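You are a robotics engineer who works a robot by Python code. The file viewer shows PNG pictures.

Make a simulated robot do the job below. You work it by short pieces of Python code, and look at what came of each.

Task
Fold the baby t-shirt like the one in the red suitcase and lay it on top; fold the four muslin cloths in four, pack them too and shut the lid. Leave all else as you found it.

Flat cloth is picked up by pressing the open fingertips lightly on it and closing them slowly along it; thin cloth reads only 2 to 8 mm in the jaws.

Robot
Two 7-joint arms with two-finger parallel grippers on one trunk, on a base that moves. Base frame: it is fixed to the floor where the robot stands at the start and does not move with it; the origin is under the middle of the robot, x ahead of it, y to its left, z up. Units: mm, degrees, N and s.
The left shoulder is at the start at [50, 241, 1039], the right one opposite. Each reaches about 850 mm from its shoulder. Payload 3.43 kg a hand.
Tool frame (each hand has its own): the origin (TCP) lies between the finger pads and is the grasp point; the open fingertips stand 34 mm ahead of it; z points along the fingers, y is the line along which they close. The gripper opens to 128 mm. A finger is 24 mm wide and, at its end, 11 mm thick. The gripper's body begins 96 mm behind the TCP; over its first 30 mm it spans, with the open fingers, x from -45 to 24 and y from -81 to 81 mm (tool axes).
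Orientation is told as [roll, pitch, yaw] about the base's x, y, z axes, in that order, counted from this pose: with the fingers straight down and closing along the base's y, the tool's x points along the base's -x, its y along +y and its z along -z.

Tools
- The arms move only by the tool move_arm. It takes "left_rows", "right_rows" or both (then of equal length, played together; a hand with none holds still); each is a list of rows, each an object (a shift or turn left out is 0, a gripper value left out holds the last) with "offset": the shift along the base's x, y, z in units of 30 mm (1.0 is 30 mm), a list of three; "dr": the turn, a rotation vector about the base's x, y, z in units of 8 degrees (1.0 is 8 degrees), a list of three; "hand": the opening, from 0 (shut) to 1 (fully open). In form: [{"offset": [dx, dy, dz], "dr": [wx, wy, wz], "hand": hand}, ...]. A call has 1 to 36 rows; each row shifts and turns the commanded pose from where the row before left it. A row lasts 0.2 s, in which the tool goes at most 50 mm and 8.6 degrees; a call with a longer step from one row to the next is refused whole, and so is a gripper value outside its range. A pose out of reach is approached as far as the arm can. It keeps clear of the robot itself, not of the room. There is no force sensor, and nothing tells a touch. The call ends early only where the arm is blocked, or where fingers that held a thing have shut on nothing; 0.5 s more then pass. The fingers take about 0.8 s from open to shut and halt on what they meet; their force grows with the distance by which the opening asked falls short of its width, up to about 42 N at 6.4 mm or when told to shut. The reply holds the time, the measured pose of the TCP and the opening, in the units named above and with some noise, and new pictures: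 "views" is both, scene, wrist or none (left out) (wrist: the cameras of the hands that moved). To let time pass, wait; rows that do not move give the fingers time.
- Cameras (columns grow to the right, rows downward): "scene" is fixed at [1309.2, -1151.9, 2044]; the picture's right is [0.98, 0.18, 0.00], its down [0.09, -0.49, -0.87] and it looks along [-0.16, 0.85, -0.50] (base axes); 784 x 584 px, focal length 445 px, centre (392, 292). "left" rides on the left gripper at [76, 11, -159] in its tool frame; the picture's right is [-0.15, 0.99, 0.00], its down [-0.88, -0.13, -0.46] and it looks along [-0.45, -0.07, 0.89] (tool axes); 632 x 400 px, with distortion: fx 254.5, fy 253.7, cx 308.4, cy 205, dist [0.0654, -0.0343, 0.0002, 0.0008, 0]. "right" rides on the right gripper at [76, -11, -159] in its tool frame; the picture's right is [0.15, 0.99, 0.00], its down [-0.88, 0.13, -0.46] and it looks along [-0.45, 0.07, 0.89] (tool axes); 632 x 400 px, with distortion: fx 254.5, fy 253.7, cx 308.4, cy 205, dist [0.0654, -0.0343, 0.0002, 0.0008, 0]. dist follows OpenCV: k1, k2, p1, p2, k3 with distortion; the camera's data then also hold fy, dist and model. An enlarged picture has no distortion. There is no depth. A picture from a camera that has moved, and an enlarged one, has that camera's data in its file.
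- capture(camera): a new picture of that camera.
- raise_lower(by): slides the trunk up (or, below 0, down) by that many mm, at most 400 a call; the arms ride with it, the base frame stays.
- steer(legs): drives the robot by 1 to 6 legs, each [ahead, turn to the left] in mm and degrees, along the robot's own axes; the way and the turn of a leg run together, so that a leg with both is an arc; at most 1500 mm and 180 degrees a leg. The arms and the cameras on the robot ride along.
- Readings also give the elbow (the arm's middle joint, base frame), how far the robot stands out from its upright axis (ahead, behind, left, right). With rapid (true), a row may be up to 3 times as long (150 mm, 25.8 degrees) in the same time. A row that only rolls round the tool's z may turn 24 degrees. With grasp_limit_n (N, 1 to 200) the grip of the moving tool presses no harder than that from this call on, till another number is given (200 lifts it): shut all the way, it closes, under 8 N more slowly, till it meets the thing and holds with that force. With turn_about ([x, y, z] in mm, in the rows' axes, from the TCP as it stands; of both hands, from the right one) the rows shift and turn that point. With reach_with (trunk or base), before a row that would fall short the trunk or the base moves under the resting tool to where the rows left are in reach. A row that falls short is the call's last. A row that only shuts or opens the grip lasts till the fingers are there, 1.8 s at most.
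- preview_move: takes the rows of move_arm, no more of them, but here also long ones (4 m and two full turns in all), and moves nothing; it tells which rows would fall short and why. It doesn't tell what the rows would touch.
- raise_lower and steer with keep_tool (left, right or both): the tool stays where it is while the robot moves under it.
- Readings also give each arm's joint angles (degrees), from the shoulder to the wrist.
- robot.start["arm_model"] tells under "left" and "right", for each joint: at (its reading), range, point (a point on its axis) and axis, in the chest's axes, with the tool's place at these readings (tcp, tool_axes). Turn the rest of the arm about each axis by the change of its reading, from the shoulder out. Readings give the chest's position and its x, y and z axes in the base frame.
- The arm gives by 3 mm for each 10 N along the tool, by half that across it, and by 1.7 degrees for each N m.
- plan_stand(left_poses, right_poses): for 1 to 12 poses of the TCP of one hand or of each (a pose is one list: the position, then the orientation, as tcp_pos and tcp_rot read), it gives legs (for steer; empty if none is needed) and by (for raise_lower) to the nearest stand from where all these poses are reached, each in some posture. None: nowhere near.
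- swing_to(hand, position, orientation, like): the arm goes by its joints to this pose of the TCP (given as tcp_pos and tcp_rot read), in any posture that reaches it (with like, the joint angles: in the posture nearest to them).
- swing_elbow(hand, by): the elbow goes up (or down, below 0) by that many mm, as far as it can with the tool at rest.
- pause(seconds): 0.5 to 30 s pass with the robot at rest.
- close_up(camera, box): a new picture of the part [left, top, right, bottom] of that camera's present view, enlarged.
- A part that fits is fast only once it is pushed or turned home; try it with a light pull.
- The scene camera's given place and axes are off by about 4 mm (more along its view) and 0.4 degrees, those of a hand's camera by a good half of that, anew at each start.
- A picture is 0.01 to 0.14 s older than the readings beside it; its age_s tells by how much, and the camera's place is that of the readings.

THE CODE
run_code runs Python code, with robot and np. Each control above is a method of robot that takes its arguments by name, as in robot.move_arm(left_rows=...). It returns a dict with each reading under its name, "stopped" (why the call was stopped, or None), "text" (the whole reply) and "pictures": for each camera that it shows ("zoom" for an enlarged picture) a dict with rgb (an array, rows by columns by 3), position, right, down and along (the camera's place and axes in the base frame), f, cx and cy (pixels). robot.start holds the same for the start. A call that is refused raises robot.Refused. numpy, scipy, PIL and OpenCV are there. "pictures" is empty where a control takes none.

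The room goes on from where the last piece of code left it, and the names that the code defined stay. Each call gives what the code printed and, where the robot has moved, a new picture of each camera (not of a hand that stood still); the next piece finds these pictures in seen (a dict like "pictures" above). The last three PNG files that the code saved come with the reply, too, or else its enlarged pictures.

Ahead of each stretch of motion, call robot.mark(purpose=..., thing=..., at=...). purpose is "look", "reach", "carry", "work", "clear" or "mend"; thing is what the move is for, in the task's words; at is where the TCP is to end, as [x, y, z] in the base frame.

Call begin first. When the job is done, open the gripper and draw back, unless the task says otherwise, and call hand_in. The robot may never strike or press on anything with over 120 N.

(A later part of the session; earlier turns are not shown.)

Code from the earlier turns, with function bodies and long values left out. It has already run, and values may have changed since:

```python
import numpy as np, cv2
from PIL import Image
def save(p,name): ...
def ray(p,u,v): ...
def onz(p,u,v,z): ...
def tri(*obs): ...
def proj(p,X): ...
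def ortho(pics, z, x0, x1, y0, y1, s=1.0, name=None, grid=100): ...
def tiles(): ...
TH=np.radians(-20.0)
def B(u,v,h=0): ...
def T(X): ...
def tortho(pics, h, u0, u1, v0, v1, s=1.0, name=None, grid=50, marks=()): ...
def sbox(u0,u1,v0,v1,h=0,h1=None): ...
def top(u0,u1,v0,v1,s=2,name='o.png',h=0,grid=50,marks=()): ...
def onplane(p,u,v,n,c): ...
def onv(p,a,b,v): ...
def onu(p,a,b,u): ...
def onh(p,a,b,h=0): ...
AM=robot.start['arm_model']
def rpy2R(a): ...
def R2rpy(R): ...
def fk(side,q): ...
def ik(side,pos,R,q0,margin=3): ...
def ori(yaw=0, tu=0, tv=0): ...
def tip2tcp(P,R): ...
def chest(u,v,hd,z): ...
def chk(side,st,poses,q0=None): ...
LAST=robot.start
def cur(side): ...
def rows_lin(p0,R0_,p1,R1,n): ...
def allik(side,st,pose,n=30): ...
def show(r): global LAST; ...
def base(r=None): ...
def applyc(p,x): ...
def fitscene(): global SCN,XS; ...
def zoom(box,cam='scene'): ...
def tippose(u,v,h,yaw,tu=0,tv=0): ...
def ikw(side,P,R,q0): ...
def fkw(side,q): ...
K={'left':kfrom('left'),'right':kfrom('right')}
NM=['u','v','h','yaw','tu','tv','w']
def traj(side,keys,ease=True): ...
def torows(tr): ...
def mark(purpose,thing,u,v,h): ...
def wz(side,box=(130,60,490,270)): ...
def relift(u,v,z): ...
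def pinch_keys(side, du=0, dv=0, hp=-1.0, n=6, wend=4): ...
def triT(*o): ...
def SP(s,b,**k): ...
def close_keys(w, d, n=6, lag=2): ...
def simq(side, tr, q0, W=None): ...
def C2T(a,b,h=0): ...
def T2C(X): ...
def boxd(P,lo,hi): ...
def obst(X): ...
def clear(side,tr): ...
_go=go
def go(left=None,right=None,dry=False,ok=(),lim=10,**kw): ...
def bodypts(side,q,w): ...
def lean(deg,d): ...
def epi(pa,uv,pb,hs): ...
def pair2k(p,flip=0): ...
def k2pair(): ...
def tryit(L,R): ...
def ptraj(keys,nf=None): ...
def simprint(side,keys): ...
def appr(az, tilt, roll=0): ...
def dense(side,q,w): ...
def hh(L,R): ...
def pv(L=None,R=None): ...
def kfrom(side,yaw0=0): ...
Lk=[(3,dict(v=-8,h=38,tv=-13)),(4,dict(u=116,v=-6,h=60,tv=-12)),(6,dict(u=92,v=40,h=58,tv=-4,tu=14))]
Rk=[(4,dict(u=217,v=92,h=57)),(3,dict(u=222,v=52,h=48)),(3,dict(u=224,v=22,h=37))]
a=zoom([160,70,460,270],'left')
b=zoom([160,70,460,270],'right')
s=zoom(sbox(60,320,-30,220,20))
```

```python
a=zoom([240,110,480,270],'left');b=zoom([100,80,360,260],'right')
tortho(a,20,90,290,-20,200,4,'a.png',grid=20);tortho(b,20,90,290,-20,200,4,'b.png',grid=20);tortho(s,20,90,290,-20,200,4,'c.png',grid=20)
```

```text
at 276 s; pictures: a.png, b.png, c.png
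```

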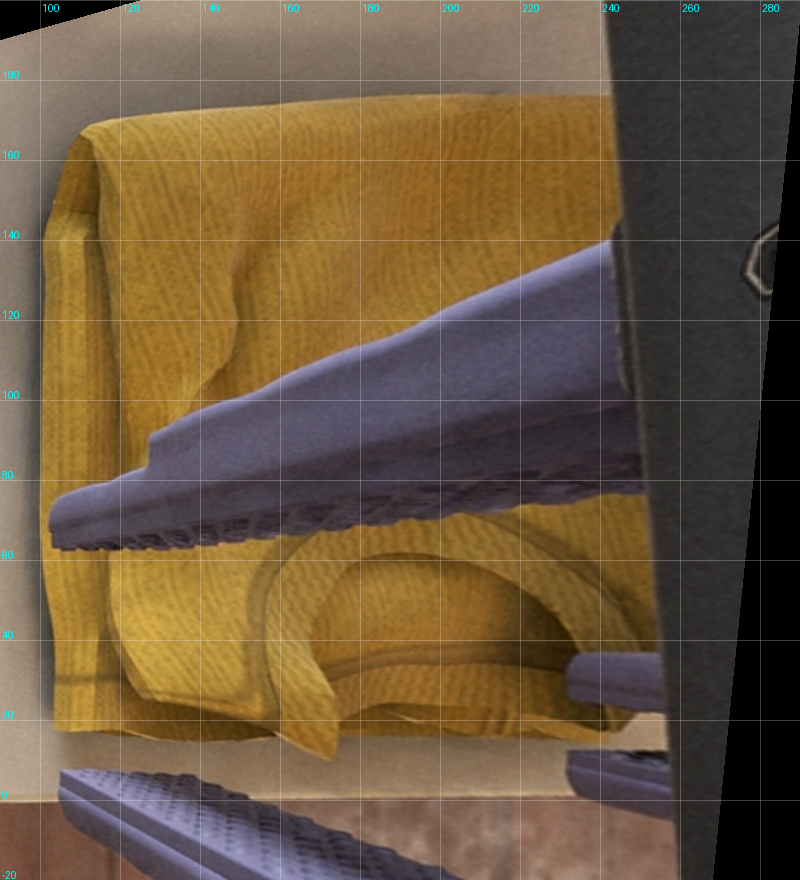

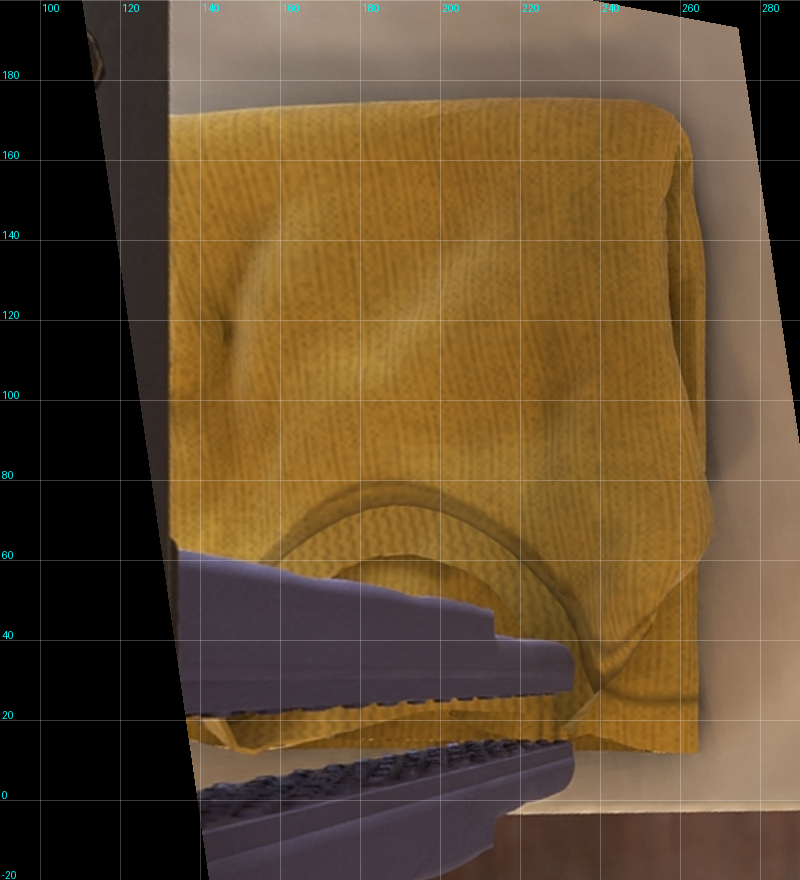

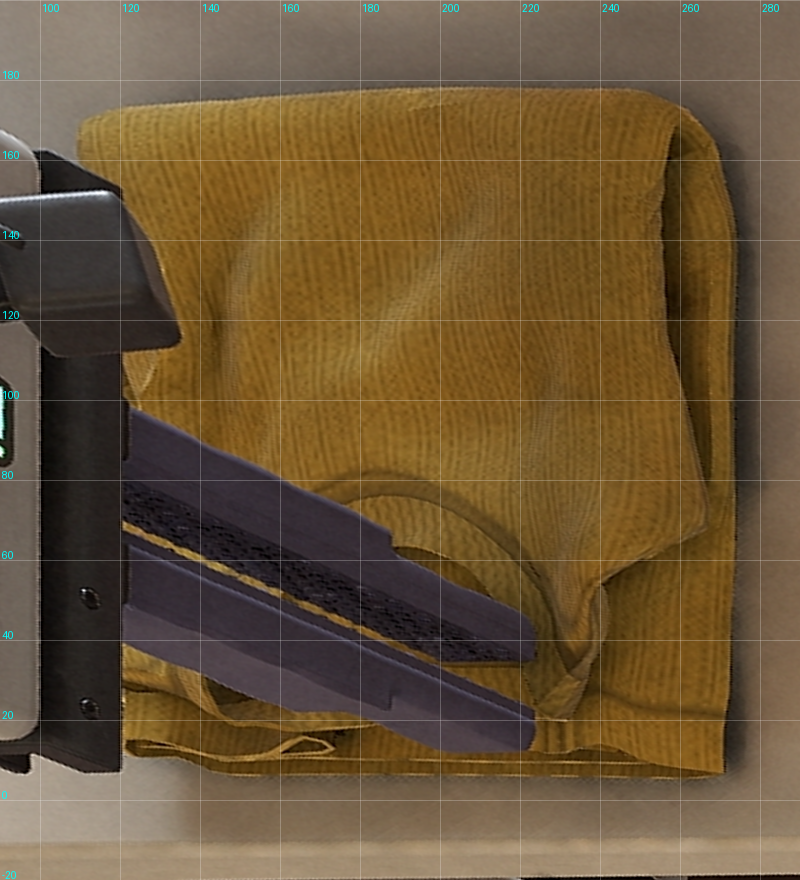

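```python
import contextlib,copy
@contextlib.contextmanager
def hyp(u,v,hd,z=None,ql=None,qr=None,KL=None,KR=None):
    global LAST
    old=LAST;oldK={s:K[s].copy() for s in K}
    L_=dict(LAST);z=z or LAST['chest position'][2]
    c=B(u,v,0);c[2]=z;L_['chest position']=list(c)
    a=np.radians(hd)+TH;L_['chest axes']=[[np.cos(a),np.sin(a),0],[-np.sin(a),np.cos(a),0],[0,0,1]]
    if ql is not None:L_['left_joint angles']=ql
    if qr is not None:L_['right_joint angles']=qr
    if KL is not None:K['left']=np.array(KL,float)
    if KR is not None:K['right']=np.array(KR,float)
    LAST=L_
    try: yield
    finally:
        LAST=old
        for s in K:K[s]=oldK[s]
def arc(b,d,t):
    u,v,h=b[:3];n=40
    for i in range(n):
        a=np.radians(h+t*(i+.5)/n);u+=d/n*np.cos(a);v+=d/n*np.sin(a)
    return u,v,h+t
print(base())
print([np.round(AM[s]['range']).tolist() for s in ('left','right')])
b0=base()
# stage 1: pick, lift and turn to side by side
with hyp(*b0,KL=[136,58,8,0,7,0,0],KR=[238,58,8,180,2,0,0]):
    L1,R1=ptraj([(5,dict(v=90,h=100,phi=170)),(10,dict(u=130,v=260,h=200,phi=95,splay=6))])
    hh(L1,R1)
    ol=simq('left',L1,LAST['left_joint angles']);orr=simq('right',R1,LAST['right_joint angles'])
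    print(ol[-1],orr[-1],max(x[2] for x in ol),max(x[2] for x in orr))
def ride(k,b0,b1):
    k=k.copy();d=b1[2]-b0[2];c,s_=np.cos(np.radians(d)),np.sin(np.radians(d));M=np.array([[c,-s_],[s_,c]])
    k[:2]=M@(k[:2]-np.array(b0[:2]))+np.array(b1[:2]);k[3]+=d;k[4:6]=M@k[4:6];return k
for d,t in ((-40,22),(-40,30),(-40,36),(-20,36)):
  for tl in (0,8):
    b1=arc(b0,d,t)
    with hyp(*b1,ql=ol[-1][0],qr=orr[-1][0],KL=ride(L1[-1],b0,b1),KR=ride(R1[-1],b0,b1)):
        print('--',d,t,tl,np.round(b1),k2pair().round())
        L2,R2=ptraj([(14,dict(u=105,v=460,h=200,phi=10,splay=3)),(4,dict(v=485,h=115,phi=-4,tilt=0)),(6,dict(u=108,v=567,h=36,tilt=-tl)),(4,dict(v=597,w=58))])
        for s_,t_ in (('left',L2),('right',R2)):
            res,o=clear(s_,t_);print(s_,{k:v for k,v in res.items() if v[0]<70},'err',round(max(x[2] for x in o)),o[-1][0].round(),o[-1][1].round(),t_[-1].round())
        hh(L2,R2)
```

```text
(np.float64(-261.067934455067), np.float64(209.1210501106114), np.float64(0.43983042003618206), 1038.8)
[[[-66.0, 170.0], [-23.0, 147.0], [-147.0, 147.0], [2.0, 144.0], [-164.0, 164.0], [-115.0, 115.0], [-172.0, 172.0]], [[-66.0, 170.0], [-23.0, 147.0], [-147.0, 147.0], [2.0, 144.0], [-164.0, 164.0], [-115.0, 115.0], [-172.0, 172.0]]]
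gap [17 18 19 21 23 24 24 25 27 29 31 33 35 37 39 40]
(array([ 109.9,   31.3,  -71.3,  100.2,  114.8, -108.2,   -8.2]), array([ 42. , 597.6, 338.3]), np.float64(0.14041146149196074)) (array([ 137. ,   14.3, -107.9,   88. ,  138.1,  -84.1,  -28.8]), array([  3.7, -88.4, 457.7]), np.float64(0.22567639563114644)) 0.18083058815536834 0.22567639563114644
-- -40 22 0 [-300.  201.   22.] [ 43. 395. 200. 117.  51.   6.   0.   0.]
left {'wall': (33, 'finger', 19), 'handle': (59, 'finger', 20), 'lid': (38, 'body', 28)} err 0 [  98.   24.  -92.   62.   97.  -97. -168.] [-120.  653.  280.] [ 159.  593.   36. -184.   -3.    0.   58.]
right {'wall': (33, 'finger', 19)} err 80 [ 104.  -20. -101.   49.  107.  -81.  100.] [ 46. 218. 305.] [ 57. 601.  36.  -4.   3.  -0.  58.]
gap [ 40  39  38  37  36  34  33  32  30  29  28  13   3  -7 -17 -24 -29 -33
 -35 -36 -38 -36 -27 -17 -10  -3   3   8  10]
-- -40 22 8 [-300.  201.   22.] [ 43. 395. 200. 117.  51.   6.   0.   0.]
left {'wall': (32, 'finger', 19), 'handle': (59, 'finger', 20), 'lid': (58, 'body', 28)} err 0 [ 100.   22.  -96.   67.   92.  -97. -163.] [-116.  646.  289.] [ 159.  593.   36. -184.   -2.    8.   58.]
right {'wall': (33, 'finger', 19)} err 56 [ 95. -20. -84.  49.  86. -85. 101.] [ 52. 221. 268.] [ 57. 601.  36.  -4.   4.   8.  58.]
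gap [ 40  39  38  37  36  34  33  32  30  29  28  13   3  -7 -17 -24 -29 -33
 -35 -35 -37 -38 -39 -36 -35 -30 -25 -21 -20]
-- -40 30 0 [-299.  199.   30.] [ 14. 438. 200. 125.  51.   6.   0.   0.]
left {'wall': (33, 'finger', 19), 'handle': (59, 'finger', 20), 'lid': (28, 'body', 28)} err 32 [  98.   14.  -92.   54.   96.  -96. -169.] [-144.  632.  279.] [ 159.  593.   36. -184.   -3.    0.   58.]
right {'wall': (34, 'finger', 19), 'lid': (64, 'body', 28)} err 37 [102. -20. -98.  41. 103. -88.  98.] [ 44. 265. 294.] [ 57. 601.  36.  -4.   3.  -0.  58.]
gap [ 40  39  38  37  36  34  33  32  30  29  17   3 -12 -27 -39 -47 -50 -53
 -54 -55 -57 -61 -65 -68 -63 -56 -47 -40 -38]
-- -40 30 8 [-299.  199.   30.] [ 14. 438. 200. 125.  51.   6.   0.   0.]
left {'wall': (32, 'finger', 19), 'handle': (59, 'finger', 20), 'lid': (61, 'body', 28)} err 5 [  98.    9.  -93.   55.   90.  -97. -169.] [-128.  611.  282.] [ 159.  593.   36. -184.   -2.    8.   58.]
right {'wall': (34, 'finger', 19), 'lid': (57, 'body', 28)} err 0 [ 105.  -20. -102.   45.  108.  -80.   98.] [ 41. 263. 307.] [ 57. 601.  36.  -4.   4.   8.  58.]
gap [ 40  39  38  37  36  34  33  32  30  29  17   3 -12 -27 -39 -47 -50 -53
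 -54 -54 -55 -55 -57 -58 -61 -64 -66 -67 -67]
-- -40 36 0 [-298.  197.   36.] [-12. 468. 200. 131.  51.   6.   0.   0.]
left {'wall': (31, 'finger', 19), 'handle': (57, 'finger', 20), 'lid': (25, 'body', 28)} err 56 [  98.    7.  -92.   49.   96.  -95. -169.] [-163.  615.  280.] [ 159.  593.   36. -184.   -3.    0.   58.]
right {'wall': (34, 'finger', 19), 'lid': (38, 'body', 28)} err 2 [ 98. -20. -90.  36.  94. -95.  97.] [ 37. 300. 279.] [ 57. 601.  36.  -4.   3.  -0.  58.]
gap [ 40  39  38  37  36  34  33  32  30  29   6 -12 -40 -50 -59 -68 -69 -69
 -69 -68 -68 -68 -71 -73 -73 -72 -70 -70 -70]
-- -40 36 8 [-298.  197.   36.] [-12. 468. 200. 131.  51.   6.   0.   0.]
left {'wall': (31, 'finger', 19), 'handle': (58, 'finger', 20), 'lid': (48, 'body', 28)} err 36 [ 101.    2. -100.   49.   96.  -93. -169.] [-151.  595.  296.] [ 159.  593.   36. -184.   -2.    8.   58.]
right {'wall': (34, 'finger', 19), 'lid': (57, 'body', 28)} err 0 [ 123.  -20. -136.   56.  149.  -63.   92.] [ 14. 275. 383.] [ 57. 601.  36.  -4.   4.   8.  58.]
gap [ 40  39  38  37  36  34  33  32  30  29   6 -12 -40 -50 -59 -68 -69 -69
 -69 -68 -68 -67 -67 -67 -67 -70 -71 -72 -73]
-- -20 36 0 [-280.  203.   36.] [  7. 474. 200. 131.  51.   6.   0.   0.]
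left {'wall': (33, 'finger', 19), 'handle': (59, 'finger', 20), 'lid': (28, 'body', 28)} err 37 [  97.    8.  -89.   53.   94.  -97. -169.] [-148.  627.  276.] [ 159.  593.   36. -184.   -3.    0.   58.]
right {'wall': (34, 'finger', 19), 'lid': (36, 'body', 28)} err 0 [ 107.  -20. -109.   42.  116.  -87.   99.] [ 51. 301. 316.] [ 57. 601.  36.  -4.   3.  -0.  58.]
gap [ 40  39  38  37  36  34  33  32  30  29  14   2 -17 -33 -45 -52 -55 -57
 -58 -59 -61 -65 -67 -66 -68 -70 -73 -74 -74]
-- -20 36 8 [-280.  203.   36.] [  7. 474. 200. 131.  51.   6.   0.   0.]
left {'wall': (32, 'finger', 19), 'handle': (59, 'finger', 20), 'lid': (52, 'body', 28)} err 18 [ 102.    3. -100.   53.   97.  -93. -169.] [-136.  606.  299.] [ 159.  593.   36. -184.   -2.    8.   58.]
right {'wall': (34, 'finger', 19), 'lid': (57, 'body', 28)} err 0 [ 126.  -20. -135.   61.  149.  -61.   95.] [ 27. 278. 394.] [ 57. 601.  36.  -4.   4.   8.  58.]
gap [ 40  39  38  37  36  34  33  32  30  29  14   2 -17 -33 -45 -52 -55 -57
 -58 -58 -59 -59 -60 -62 -64 -67 -68 -65 -66]
at 276 s; pictures: none, as the robot has not moved
```

```python
print(LAST['trunk travel left (down, up)'])
for tu in (8,12,16):
    Lk=[(4,dict(u=100,v=110,h=75,yaw=-20,tv=0)),(10,dict(u=190,v=210,h=90,yaw=-100,tu=10)),(9,dict(u=245,v=110,h=80,yaw=-170,tu=tu,w=58)),(4,dict(u=238,v=58,h=55,yaw=-180)),(4,dict(h=9))]
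    Rk=[(4,dict(u=235,v=0,h=65,yaw=160,tv=0)),(10,dict(u=190,v=-30,h=80,yaw=80,tu=10)),(9,dict(u=125,v=20,h=70,yaw=10,tu=tu+4,w=58)),(4,dict(u=136,v=58,h=55,yaw=0)),(4,dict(h=9))]
    pv(Lk,Rk);hh(Lk,Rk)
```

```text
[-211.0, 190.0]
idx [ 1  2  3  4  5  6  7  8  9 10 11 12 13 14 15 16 17 18 19 20 21 22 23 24
 25 26 27 28 29 30 31]
left hand would fall short: row 26, 27, 28, 29, 30, 31 (row 26: the arm would meet the robot's body; short by 13.0 mm and 2.0 degrees; no clear posture reaches the last pose from here; it does with the base 100.0 mm ahead and 0.0 to the left; it does with the tool turned by [-10.0, -28.0, 0.0] degrees about the base axes; with reach_with the robot looks for a place from which the rows are in reach)
left {} ikerr 1.0 q [  97.  -20.  -92.   49.   90.  -88. -112.]
right {} ikerr 0.0 q [ 130.   37. -126.  128.   97.  -63.   82.]
gap [ 67  71  78  88  98 105 110 115 120 126 132 139 144 148 147 141 130 118
 105  94  83  73  64  55  44  33  25  20  20  20  20  21]
idx [ 1  2  3  4  5  6  7  8  9 10 11 12 13 14 15 16 17 18 19 20 21 22 23 24
 25 26 27 28 29 30 31]
left hand would fall short: row 27, 28, 29, 30, 31 (row 27: the arm would meet the robot's body; short by 12.0 mm and 1.0 degrees; no clear posture reaches the last pose from here; it does with the base 100.0 mm ahead and 0.0 to the left; it does with the tool turned by [-13.0, -6.0, -2.0] degrees about the base axes; with reach_with the robot looks for a place from which the rows are in reach)
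left {} ikerr 0.0 q [  98.  -18.  -95.   56.   89.  -85. -107.]
right {} ikerr 0.0 q [ 130.   38. -126.  132.   91.  -63.   88.]
gap [ 67  71  78  88  98 105 110 115 120 126 132 139 144 148 147 141 130 118
 106  94  83  73  63  54  42  31  23  19  19  19  19  19]
idx [ 1  2  3  4  5  6  7  8  9 10 11 12 13 14 15 16 17 18 19 20 21 22 23 24
 25 26 27 28 29 30 31]
every row is in reach
left {} ikerr 0.0 q [  99.  -17.  -96.   61.   86.  -83. -102.]
right {} ikerr 0.0 q [ 129.   38. -125.  135.   84.  -63.   94.]
gap [ 67  71  78  88  98 105 110 115 120 126 133 139 145 148 147 141 130 118
 106  94  83  72  62  53  41  30  23  19  20  20  19  19]
at 276 s; pictures: scene
```

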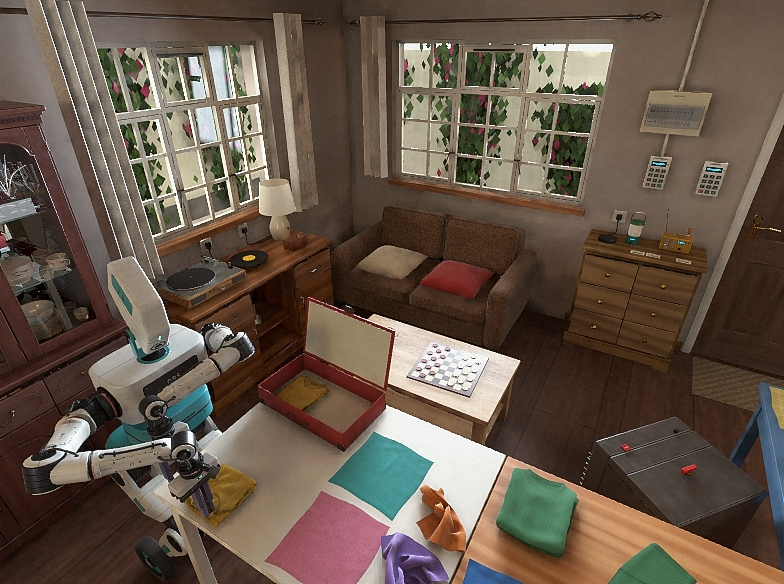

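```python
b0=base();b1=(b0[0],b0[1],b0[2]-10)
KLp=np.array([238,58,70,-180,9,0,58.]);KRp=np.array([136,58,70,0,13,0,58.])
KL0=ride(KLp,b1,b0);KR0=ride(KRp,b1,b0);print(KL0.round(),KR0.round())
kd=lambda k:dict(zip(NM,k))
Lk=[(4,dict(u=100,v=110,h=75,yaw=-20,tv=0)),(10,dict(u=180,v=230,h=85,yaw=-96,tu=10)),(10,kd(KL0))]
Rk=[(4,dict(u=232,v=10,h=65,yaw=162,tv=0)),(10,dict(u=180,v=20,h=80,yaw=85,tu=10)),(10,kd(KR0))]
go(Lk,Rk,dry=True);hh(Lk,Rk)
ol=simq('left',traj('left',Lk),LAST['left_joint angles']);orr=simq('right',traj('right',Rk),LAST['right_joint angles'])
def rep(L,R,th=70):
    qs=[]
    for s_,t_ in (('left',L),('right',R)):
        res,o=clear(s_,t_);print(s_,{k:v for k,v in res.items() if v[0]<th},'err',round(max(x[2] for x in o)),'minq2',round(min(x[0][1] for x in o)),o[-1][0].round(),o[-1][1].round(),t_[-1].round());qs.append(o[-1][0])
    hh(L,R);return qs
with hyp(*b1,ql=ol[-1][0],qr=orr[-1][0],KL=KLp,KR=KRp):
    L1,R1=ptraj([(4,dict(h=9)),(4,dict(w=0)),(5,dict(v=90,h=100,phi=8)),(12,dict(u=120,v=190,h=190,phi=90,splay=5))])
    q1=rep(L1,R1)
b2=arc(arc(b1,-40,32),110,22);print(np.round(b2))
with hyp(*b2,ql=q1[0],qr=q1[1],KL=ride(L1[-1],b1,b2),KR=ride(R1[-1],b1,b2)):
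    print(k2pair().round())
    L2,R2=ptraj([(6,dict(u=102,v=475,h=180,phi=172,splay=3,tilt=0)),(4,dict(v=485,h=115,phi=176,tilt=0)),(6,dict(u=108,v=567,h=36,tilt=-8)),(4,dict(v=597,w=58,tilt=0))])
    rep(L2,R2)
```

```text
[ 257.  147.   70. -170.    9.    2.   58.] [156. 129.  70.  10.  13.   2.  58.]
left clearance {} end q [ 104.   -4.  -91.   64.   94.  -92. -102.] elb [ 87. 410. 311.] ikerr 0
right clearance {} end q [ 134.   26. -120.  117.  111.  -63.   70.] elb [   3. -149.  432.] ikerr 0
left rows 24 max step 21 mm 9.4 deg
right rows 24 max step 15 mm 9.5 deg
PREVIEW: every row is in reach
gap [ 67  70  75  83  91  95  98 100 102 105 109 113 118 120 119 112  96  76
  57  41  28  21  19  20  20]
left {} err 0 minq2 -7 [120.  33. -84. 105. 121. -99.  -4.] [ 83. 551. 376.] [120. 241. 190. -90.  -0.  -5.   0.]
right {} err 0 minq2 17 [124.  17. -92.  90. 125. -93. -24.] [ -17. -148.  409.] [120. 139. 190.  90.   0.   5.   0.]
gap [20 20 21 22 23 23 22 21 21 21 21 21 21 21 21 22 23 24 26 27 29 31 32 34
 34 35]
[-209.  265.   44.]
[ 30. 562. 190. 144.  51.   5.   0.   0.]
left {'wall': (31, 'finger', 11), 'lid': (36, 'body', 19)} err 0 minq2 11 [ 112.   23. -104.  103.  108.  -79.   27.] [-222.  738.  345.] [ 57. 601.  36.  -4.   3.  -0.  58.]
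right {'wall': (30, 'finger', 11), 'handle': (57, 'finger', 12), 'lid': (37, 'body', 18)} err 0 minq2 11 [104.  13. -98.  77. 107. -87. -69.] [244. 300. 308.] [159. 593.  36. 176.  -3.   0.  58.]
gap [35 34 32 30 28 26 26 26 26 26 26 26 26 26 26 26 25 26 26 26 26]
at 276 s; pictures: scene
```

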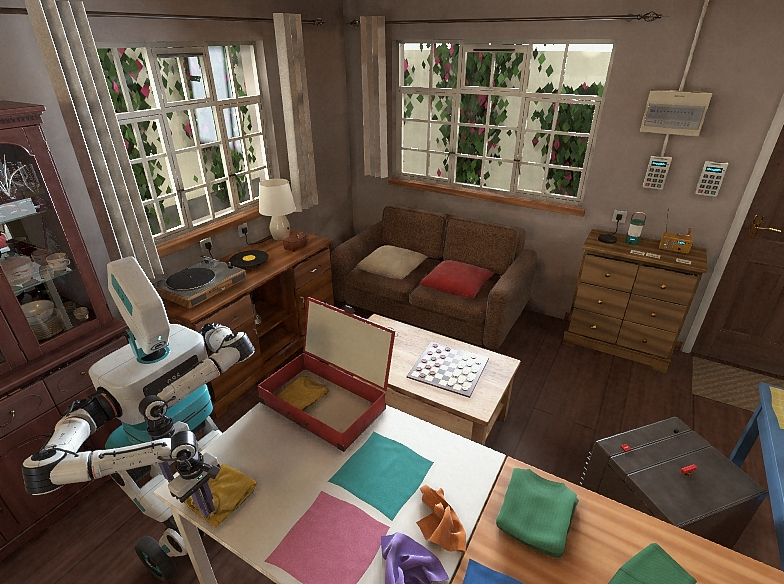

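```python
Lk=[(4,dict(u=100,v=105,h=75,yaw=-18,tv=0)),(11,dict(u=180,v=230,h=85,yaw=-94,tu=10)),(11,kd(KL0))]
Rk=[(4,dict(u=232,v=10,h=65,yaw=163,tv=0)),(11,dict(u=180,v=20,h=80,yaw=87,tu=10)),(11,kd(KR0))]
hh(Lk,Rk)
mark('reach','baby t-shirt',238,58,70)
r=go(Lk,Rk)
def drive(legs,**k):
    b0=base();old={s:K[s].copy() for s in K}
    r=robot.steer(legs=legs,**k);show(r);b1=base();print('base',np.round(b1,1))
    for s in K:
        kk=kfrom(s,old[s][3]+(0 if k.get('keep_tool') in (s,'both') else b1[2]-b0[2]));kk[6]=old[s][6];K[s]=kk;print(s,kk.round(1))
    return r
r=drive([[0,-10]])
a=zoom([160,70,460,270],'left');b=zoom([160,70,460,270],'right')
tortho(a,20,90,290,-20,200,4,'a.png',grid=20);tortho(b,20,90,290,-20,200,4,'b.png',grid=20)
s=zoom(sbox(60,320,-30,220,20));Image.fromarray(s['rgb']).save('c.png')
```

```text
gap [ 67  70  74  81  88  92  95  96  98 101 104 109 114 118 120 120 113 100
  84  65  48  35  26  21  19  20  20]
left rows 26 max step 20 mm 8.8 deg
right rows 26 max step 14 mm 8.9 deg
Traceback (most recent call last):
  File "code121", line 5, in <module>
    r=go(Lk,Rk)
  File "code41", line 46, in go
    return _go(**tr,dry=dry,**kw)
  File "code17", line 45, in go
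    r=robot.move_arm(**{s+'_rows':rw[i:i+36] for s,rw in rows.items()},**kw)
Refused: row 18 steps farther than a row can; nothing moved
at 276 s; pictures: scene
```

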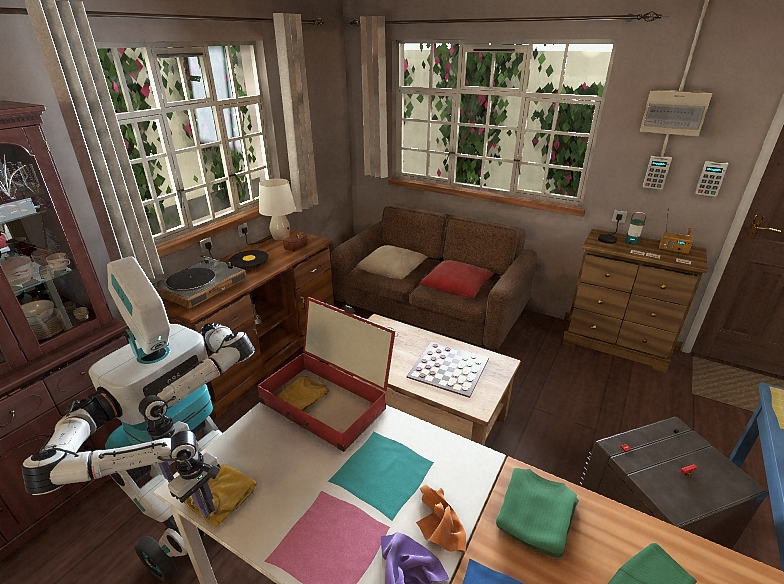

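```python
def retime(tr,mm=47,deg=8.3):
    n=max(len(t) for t in tr.values());tr={s:np.vstack([t]+[t[-1:]]*(n-len(t))) for s,t in tr.items()}
    c=np.ones(n-1)
    for s,t in tr.items():
        rw=torows(t);c=np.maximum(c,[max(np.linalg.norm(r['offset'])*30/mm,np.linalg.norm(r['dr'])*8/deg) for r in rw])
    if c.max()<=1: return tr
    S=np.r_[0,np.cumsum(c)];m=int(np.ceil(S[-1]));x=np.interp(np.linspace(0,S[-1],m+1),S,np.arange(n))
    return {s:np.stack([np.interp(x,np.arange(n),t[:,j]) for j in range(7)],1) for s,t in tr.items()}
def go(left=None,right=None,dry=False,ok=(),lim=10,**kw):
    tr=retime({s:(k if isinstance(k,np.ndarray) else traj(s,k)) for s,k in (('left',left),('right',right)) if k is not None})
    bad=False
    for s,t in tr.items():
        res,o=clear(s,t);near={k:v for k,v in res.items() if v[0]<45}
        if near or dry: print(s,'clearance',near,'end q',o[-1][0].round(),'elb',o[-1][1].round(),'ikerr %.0f'%max(x[2] for x in o))
        if any(v[0]<lim and k not in ok for k,v in res.items()): bad=True
    if bad and not dry: raise RuntimeError('too near')
    return _go(**tr,dry=dry,**kw)
def drive(legs,**k):
    b0=base();old={s:K[s].copy() for s in K}
    r=robot.steer(legs=legs,**k);show(r);b1=base();print('base',np.round(b1,1))
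    for s in K:
        kk=kfrom(s,old[s][3]+(0 if k.get('keep_tool') in (s,'both') else b1[2]-b0[2]));kk[6]=old[s][6];K[s]=kk;print(s,kk.round(1))
    return r
r=go(Lk,Rk)
r=drive([[0,-10]])
a=zoom([160,70,460,270],'left');b=zoom([160,70,460,270],'right')
tortho(a,20,90,290,-20,200,4,'a.png',grid=20);tortho(b,20,90,290,-20,200,4,'b.png',grid=20)
s=zoom(sbox(60,320,-30,220,20));Image.fromarray(s['rgb']).save('c.png')
```

```text
t 281.7 stopped None
  l tip [257.4 146.3  70.4] w 58.3 elb [ 86. 409. 310.] q [ 103   -4  -91   64   94  -93 -102]
  r tip [156.9 128.7  69.4] w 58.3 elb [   1. -145.  437.] q [ 136   25 -121  117  112  -62   69]
  err l [ 0.7 -0.7  0.4 -0.1 -0.1  0.1]
  err r [ 0.7 -0.6 -0.6 -0.1  0.  -0.2]
t 283.1 stopped None
  l tip [237.6  57.7  70.4] w 58.3 elb [115. 346. 310.] q [ 103   -4  -90   64   94  -92 -102]
  r tip [135.9  57.3  69.5] w 58.3 elb [ -65. -187.  437.] q [ 135   25 -121  117  112  -62   69]
base [-262.   209.2   -9.5 1039.3]
left [ 237.6   57.7   70.4 -179.9    9.     0.    58. ]
right [135.9  57.3  69.5   0.1  13.   -0.2  58. ]
at 283 s; pictures: scene, right, left, a.png, b.png, c.png
```

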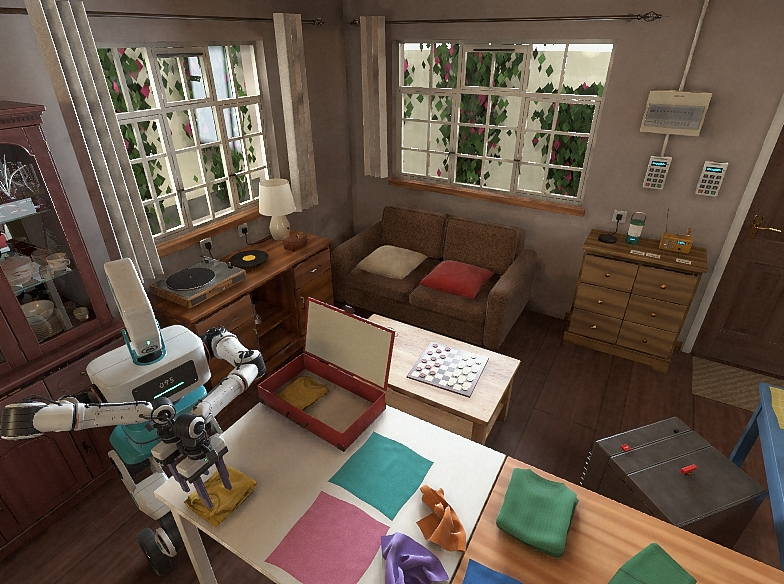

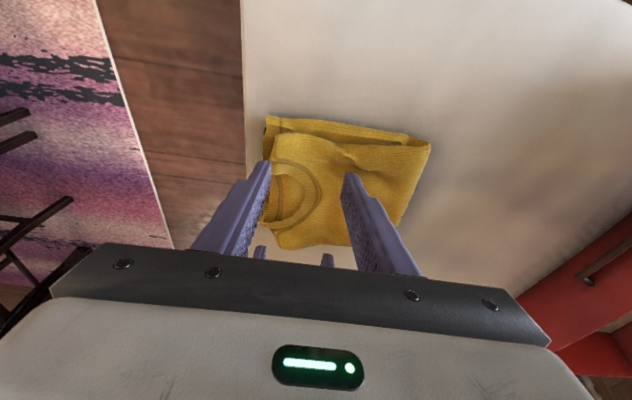

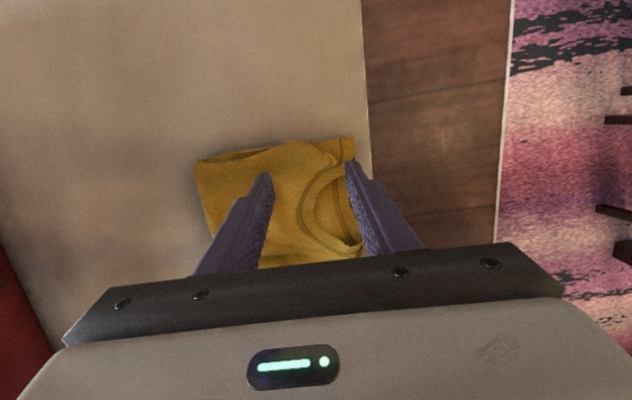

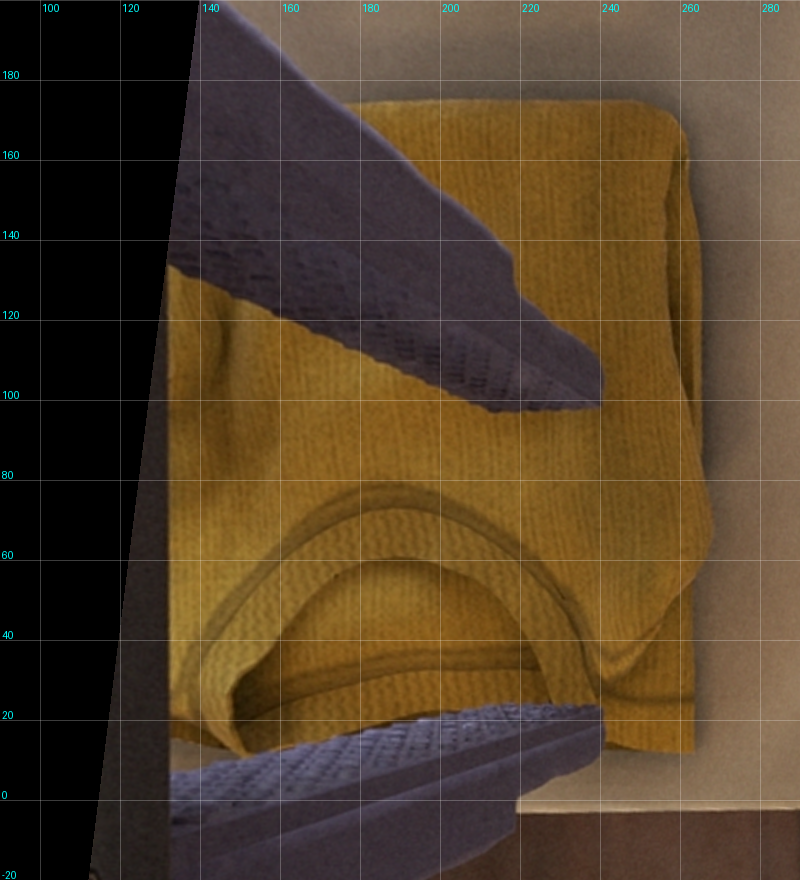

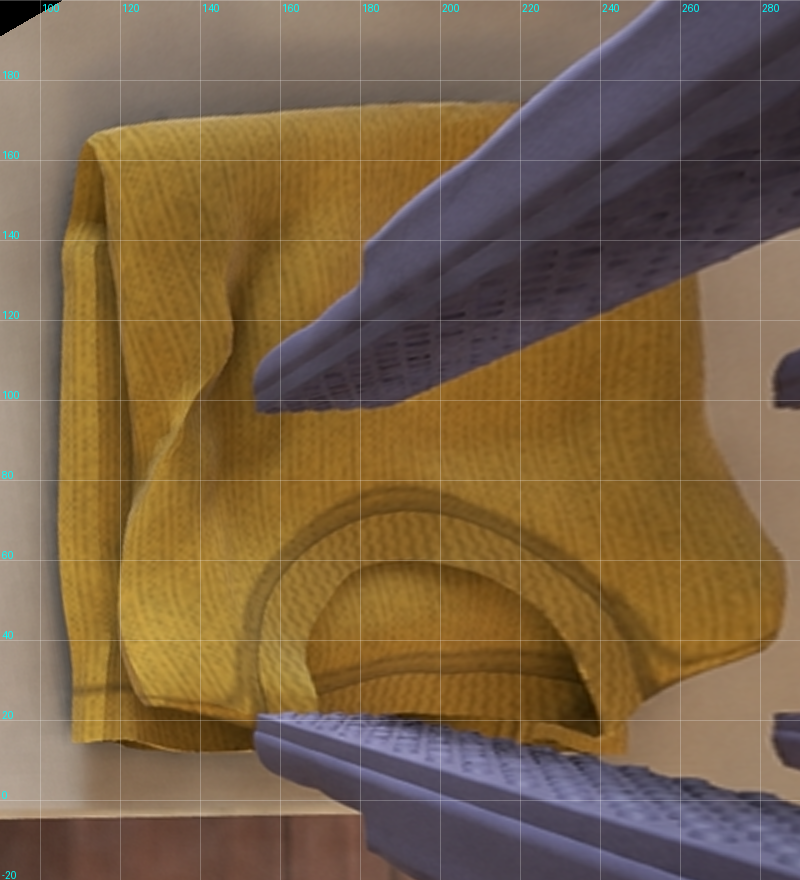

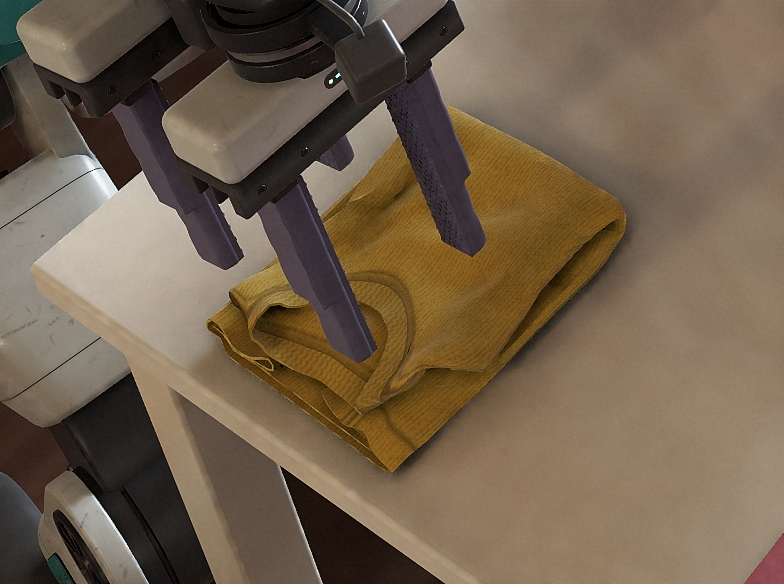

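```python
Lk=[(4,dict(u=242,v=63,h=24,yaw=-180,tu=9,tv=2.5)),(3,dict(h=6.5)),(1,dict(dh=0)),(8,dict(w=0,dh=1,dv=6)),(2,dict(dh=.1))]
Rk=[(4,dict(u=140,v=62,h=24,yaw=0,tu=12.5,tv=1.5)),(3,dict(h=7)),(1,dict(dh=0)),(8,dict(w=0,dh=1,dv=6)),(2,dict(dh=.1))]
hh(Lk,Rk)
r=go(Lk,Rk)
a=zoom([180,80,440,250],'left');b=zoom([180,80,440,250],'right')
Image.fromarray(np.vstack([a['rgb'],b['rgb']])).save('b.png')
s=zoom(sbox(60,320,-30,220,20));Image.fromarray(s['rgb']).save('c.png')
```

```text
gap [20 20 19 19 19 19 19 19 19 19 19 19 19 19 19 19 19 19 19]
t 288.9 stopped None
  l tip [240.8  67.6  11.1] w 9.0 elb [121. 348. 279.] q [  98   -4  -94   66   89  -90 -101]
  r tip [140.4  67.5  11.3] w 8.1 elb [ -38. -177.  415.] q [ 129   22 -125  118  103  -55   75]
  err l [-1.2 -1.4  3.5 -0.1  0.1 -0.1]
  err r [ 0.4 -0.5  3.2 -0.1  0.6 -0.2]
at 290 s; pictures: scene, right, left, b.png, c.png
```

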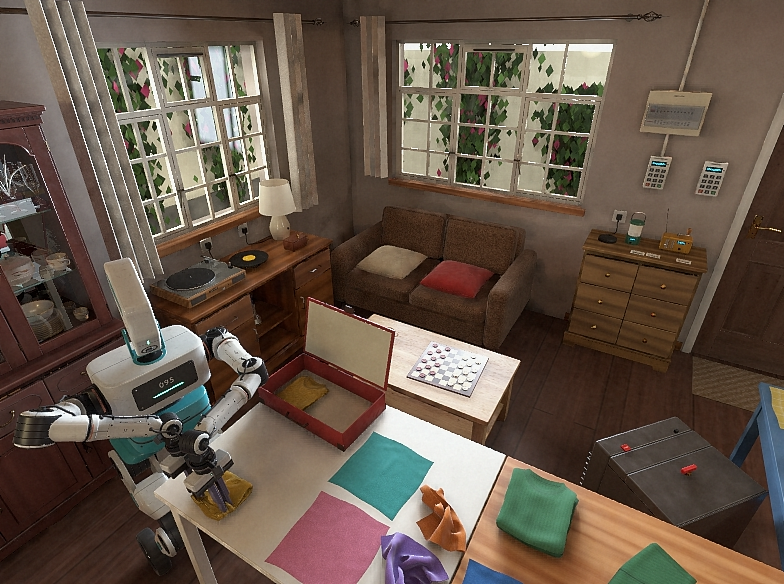

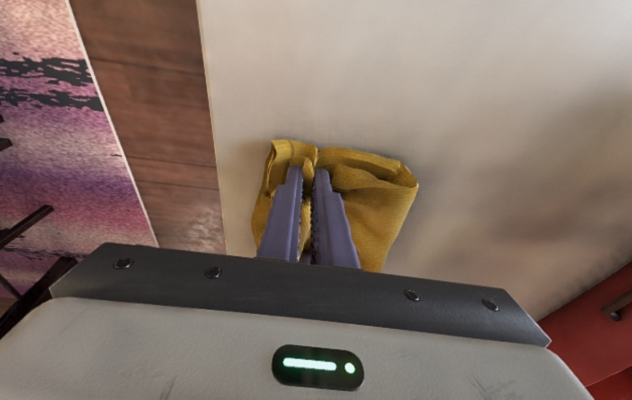

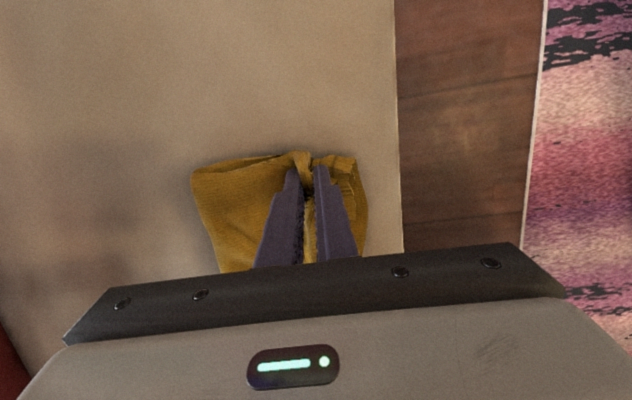

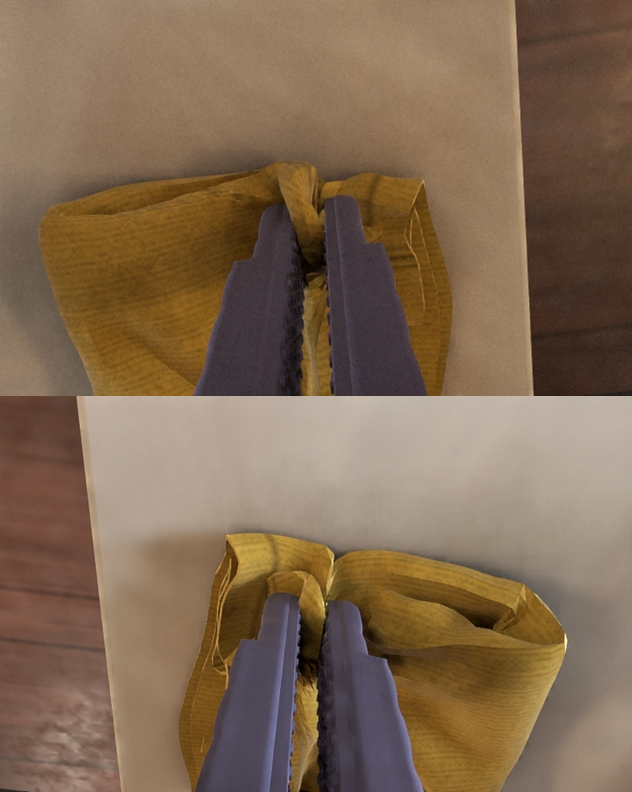

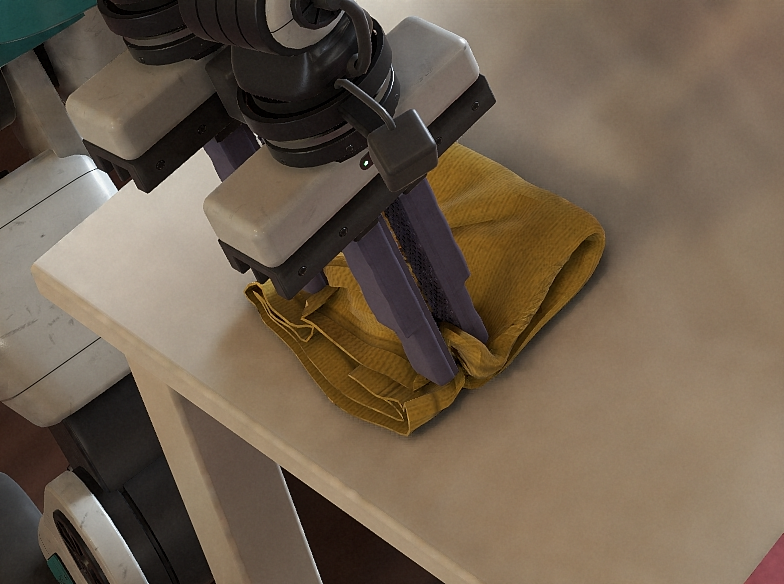

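```python
L1,R1=ptraj([(3,dict(v=80,h=45,phi=2)),(4,dict(v=120,h=125,phi=16)),(11,dict(u=120,v=190,h=205,phi=90,splay=4,tilt=0))],nf=14)
hh(L1,R1)
mark('carry','baby t-shirt',108,567,36)
r=go(L1[:8],R1[:8])
a=zoom([180,80,440,250],'left');b=zoom([180,80,440,250],'right')
Image.fromarray(np.vstack([a['rgb'],b['rgb']])).save('b.png')
s=zoom(sbox(40,300,-10,240,70));Image.fromarray(s['rgb']).save('c.png')
```

```text
gap [19 19 19 20 20 21 22 21 21 21 22 23 24 25 27 28 29 30 30]
t 292.0 stopped None
  l tip [239.6 134.3 125.1] w 8.7 elb [122. 401. 331.] q [ 107    6  -86   68  100 -102  -92]
  r tip [141.6 105.8 125.3] w 7.8 elb [ -44. -161.  433.] q [ 132   20 -110  102  123  -75   48]
  err l [-0.4  0.2  0.2 -0.2 -0.   0.1]
  err r [-0.4 -0.2  0.1 -0.3  0.2 -0. ]
at 293 s; pictures: scene, right, left, b.png, c.png
```

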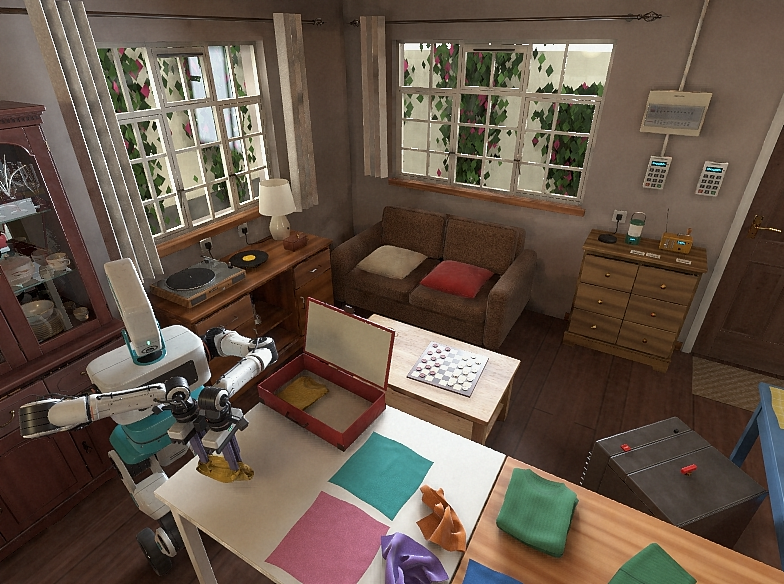

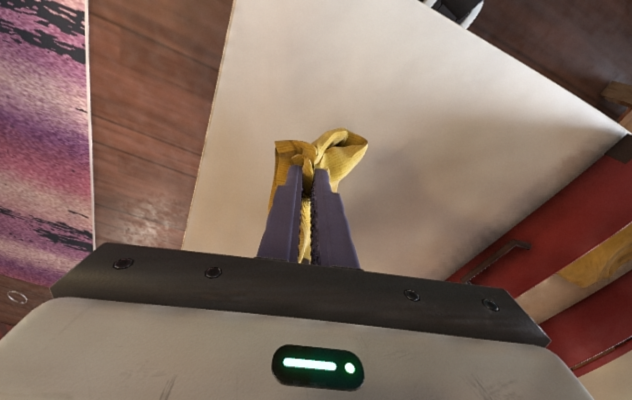

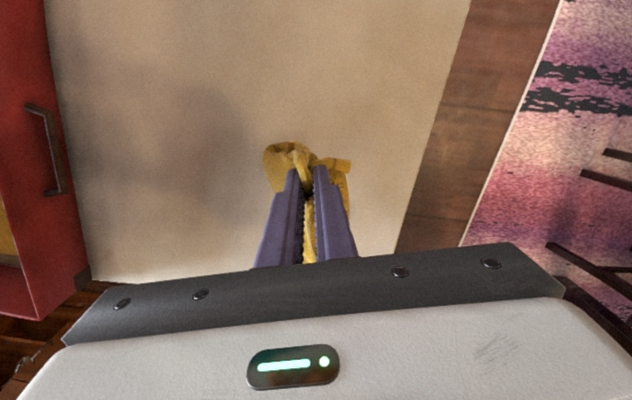

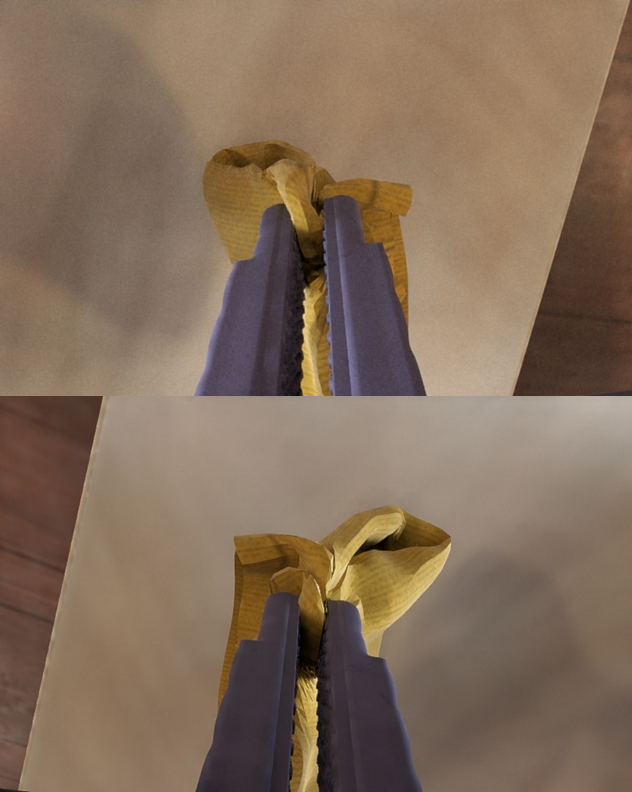

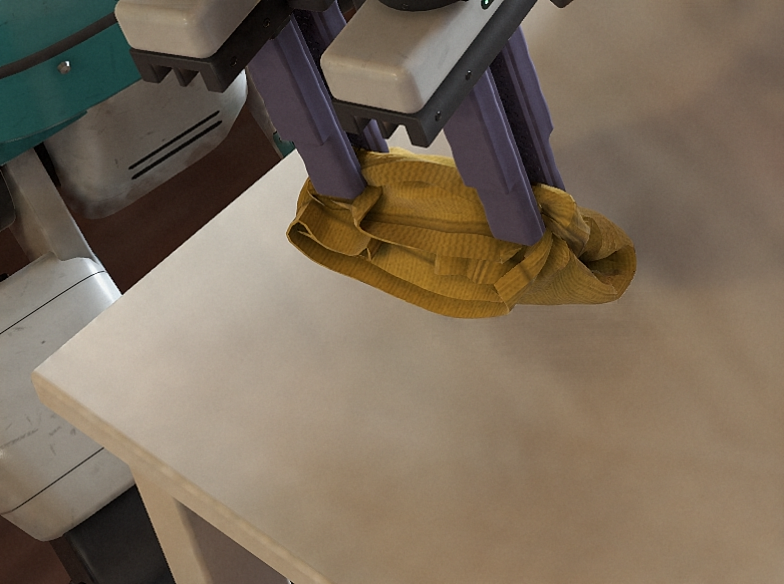

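```python
r=go(L1[7:],R1[7:])
b1=base()
for i in range(0,9):
    f=i/8
    bb=arc(b1,-40*min(1,f*1.6),32*min(1,f*1.6))
    if f*1.6>1: g=(f*1.6-1)/.6; bb=arc(bb,50*g,22*g)
    with hyp(*bb):
        o=[]
        for s_ in ('left','right'):
            P,rad,nm=bodypts(s_,LAST[s_+'_joint angles'],8);ob=obst(P)
            o.append({k:(round(float((d-rad).min())),nm[int((d-rad).argmin())]) for k,d in ob.items() if k!='handle'})
        print(np.round(bb),o)
```

```text
t 295.8 stopped None
  l tip [119.6 240.7 204.7] w 8.4 elb [ 73. 546. 396.] q [125  32 -88 102 124 -99  -6]
  r tip [119.9 138.5 204.5] w 7.5 elb [ -18. -141.  415.] q [125  16 -91  88 126 -96 -24]
  err l [-0.4 -0.3 -0.3  0.1  0.2  0.1]
  err r [-0.1 -0.4 -0.5 -0.2  0.  -0.1]
[-262.  209.   -9.] [{'wall': (169, 'upper'), 'lid': (152, 'elbow')}, {'wall': (316, 'finger'), 'lid': (558, 'finger')}]
[-270.  210.   -3.] [{'wall': (188, 'finger'), 'lid': (120, 'elbow')}, {'wall': (275, 'finger'), 'lid': (514, 'finger')}]
[-278.  210.    3.] [{'wall': (158, 'finger'), 'lid': (97, 'elbow')}, {'wall': (236, 'finger'), 'lid': (471, 'finger')}]
[-286.  209.   10.] [{'wall': (135, 'finger'), 'lid': (97, 'elbow')}, {'wall': (200, 'finger'), 'lid': (429, 'finger')}]
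[-294.  207.   16.] [{'wall': (121, 'finger'), 'lid': (123, 'elbow')}, {'wall': (169, 'finger'), 'lid': (385, 'body')}]
[-301.  205.   23.] [{'wall': (117, 'finger'), 'lid': (166, 'elbow')}, {'wall': (144, 'finger'), 'lid': (343, 'body')}]
[-286.  212.   30.] [{'wall': (117, 'finger'), 'lid': (198, 'fore')}, {'wall': (122, 'finger'), 'lid': (285, 'body')}]
[-272.  221.   37.] [{'wall': (119, 'finger'), 'lid': (156, 'body')}, {'wall': (116, 'finger'), 'lid': (231, 'body')}]
[-260.  232.   45.] [{'wall': (125, 'finger'), 'lid': (125, 'body')}, {'wall': (118, 'finger'), 'lid': (180, 'body')}]
at 296 s; pictures: scene, right, left
```

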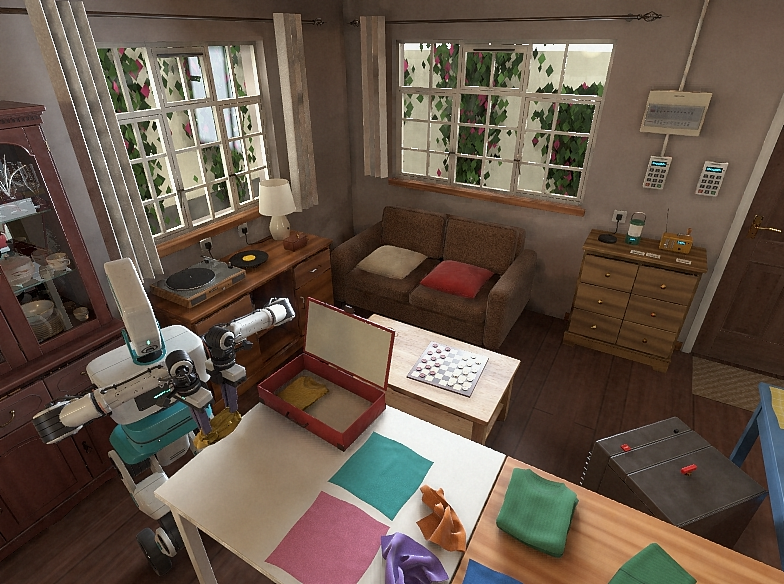

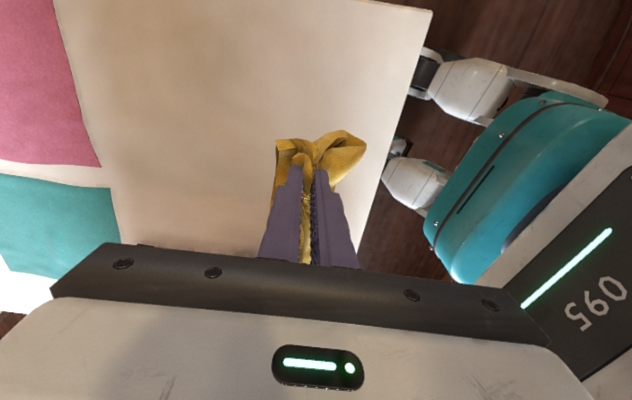

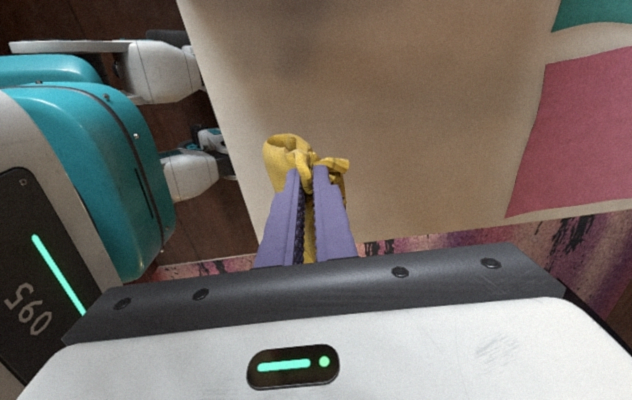

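```python
r=drive([[-40,32],[42,22]])
print(k2pair().round(1))
top(-20,460,400,760,2,'a.png',22)
```

```text
t 299.8 stopped None
  l tip [-65.9 554.1 204.5] w 8.1 elb [-340.  697.  396.] q [124  32 -88 102 124 -99  -6]
  r tip [ 15.7 493.5 204.5] w 7.0 elb [160. 217. 415.] q [125  16 -91  88 126 -96 -24]
base [-266.8  227.4   44.2 1039.9]
left [-65.9 554.1 204.5 -36.3   3.2  -2.2   0. ]
right [ 15.7 493.5 204.5 143.7  -3.1   2.4   0. ]
[-25.1 523.8 204.5 143.4  50.8   3.9   0.1   0. ]
at 300 s; pictures: scene, right, left, a.png
```

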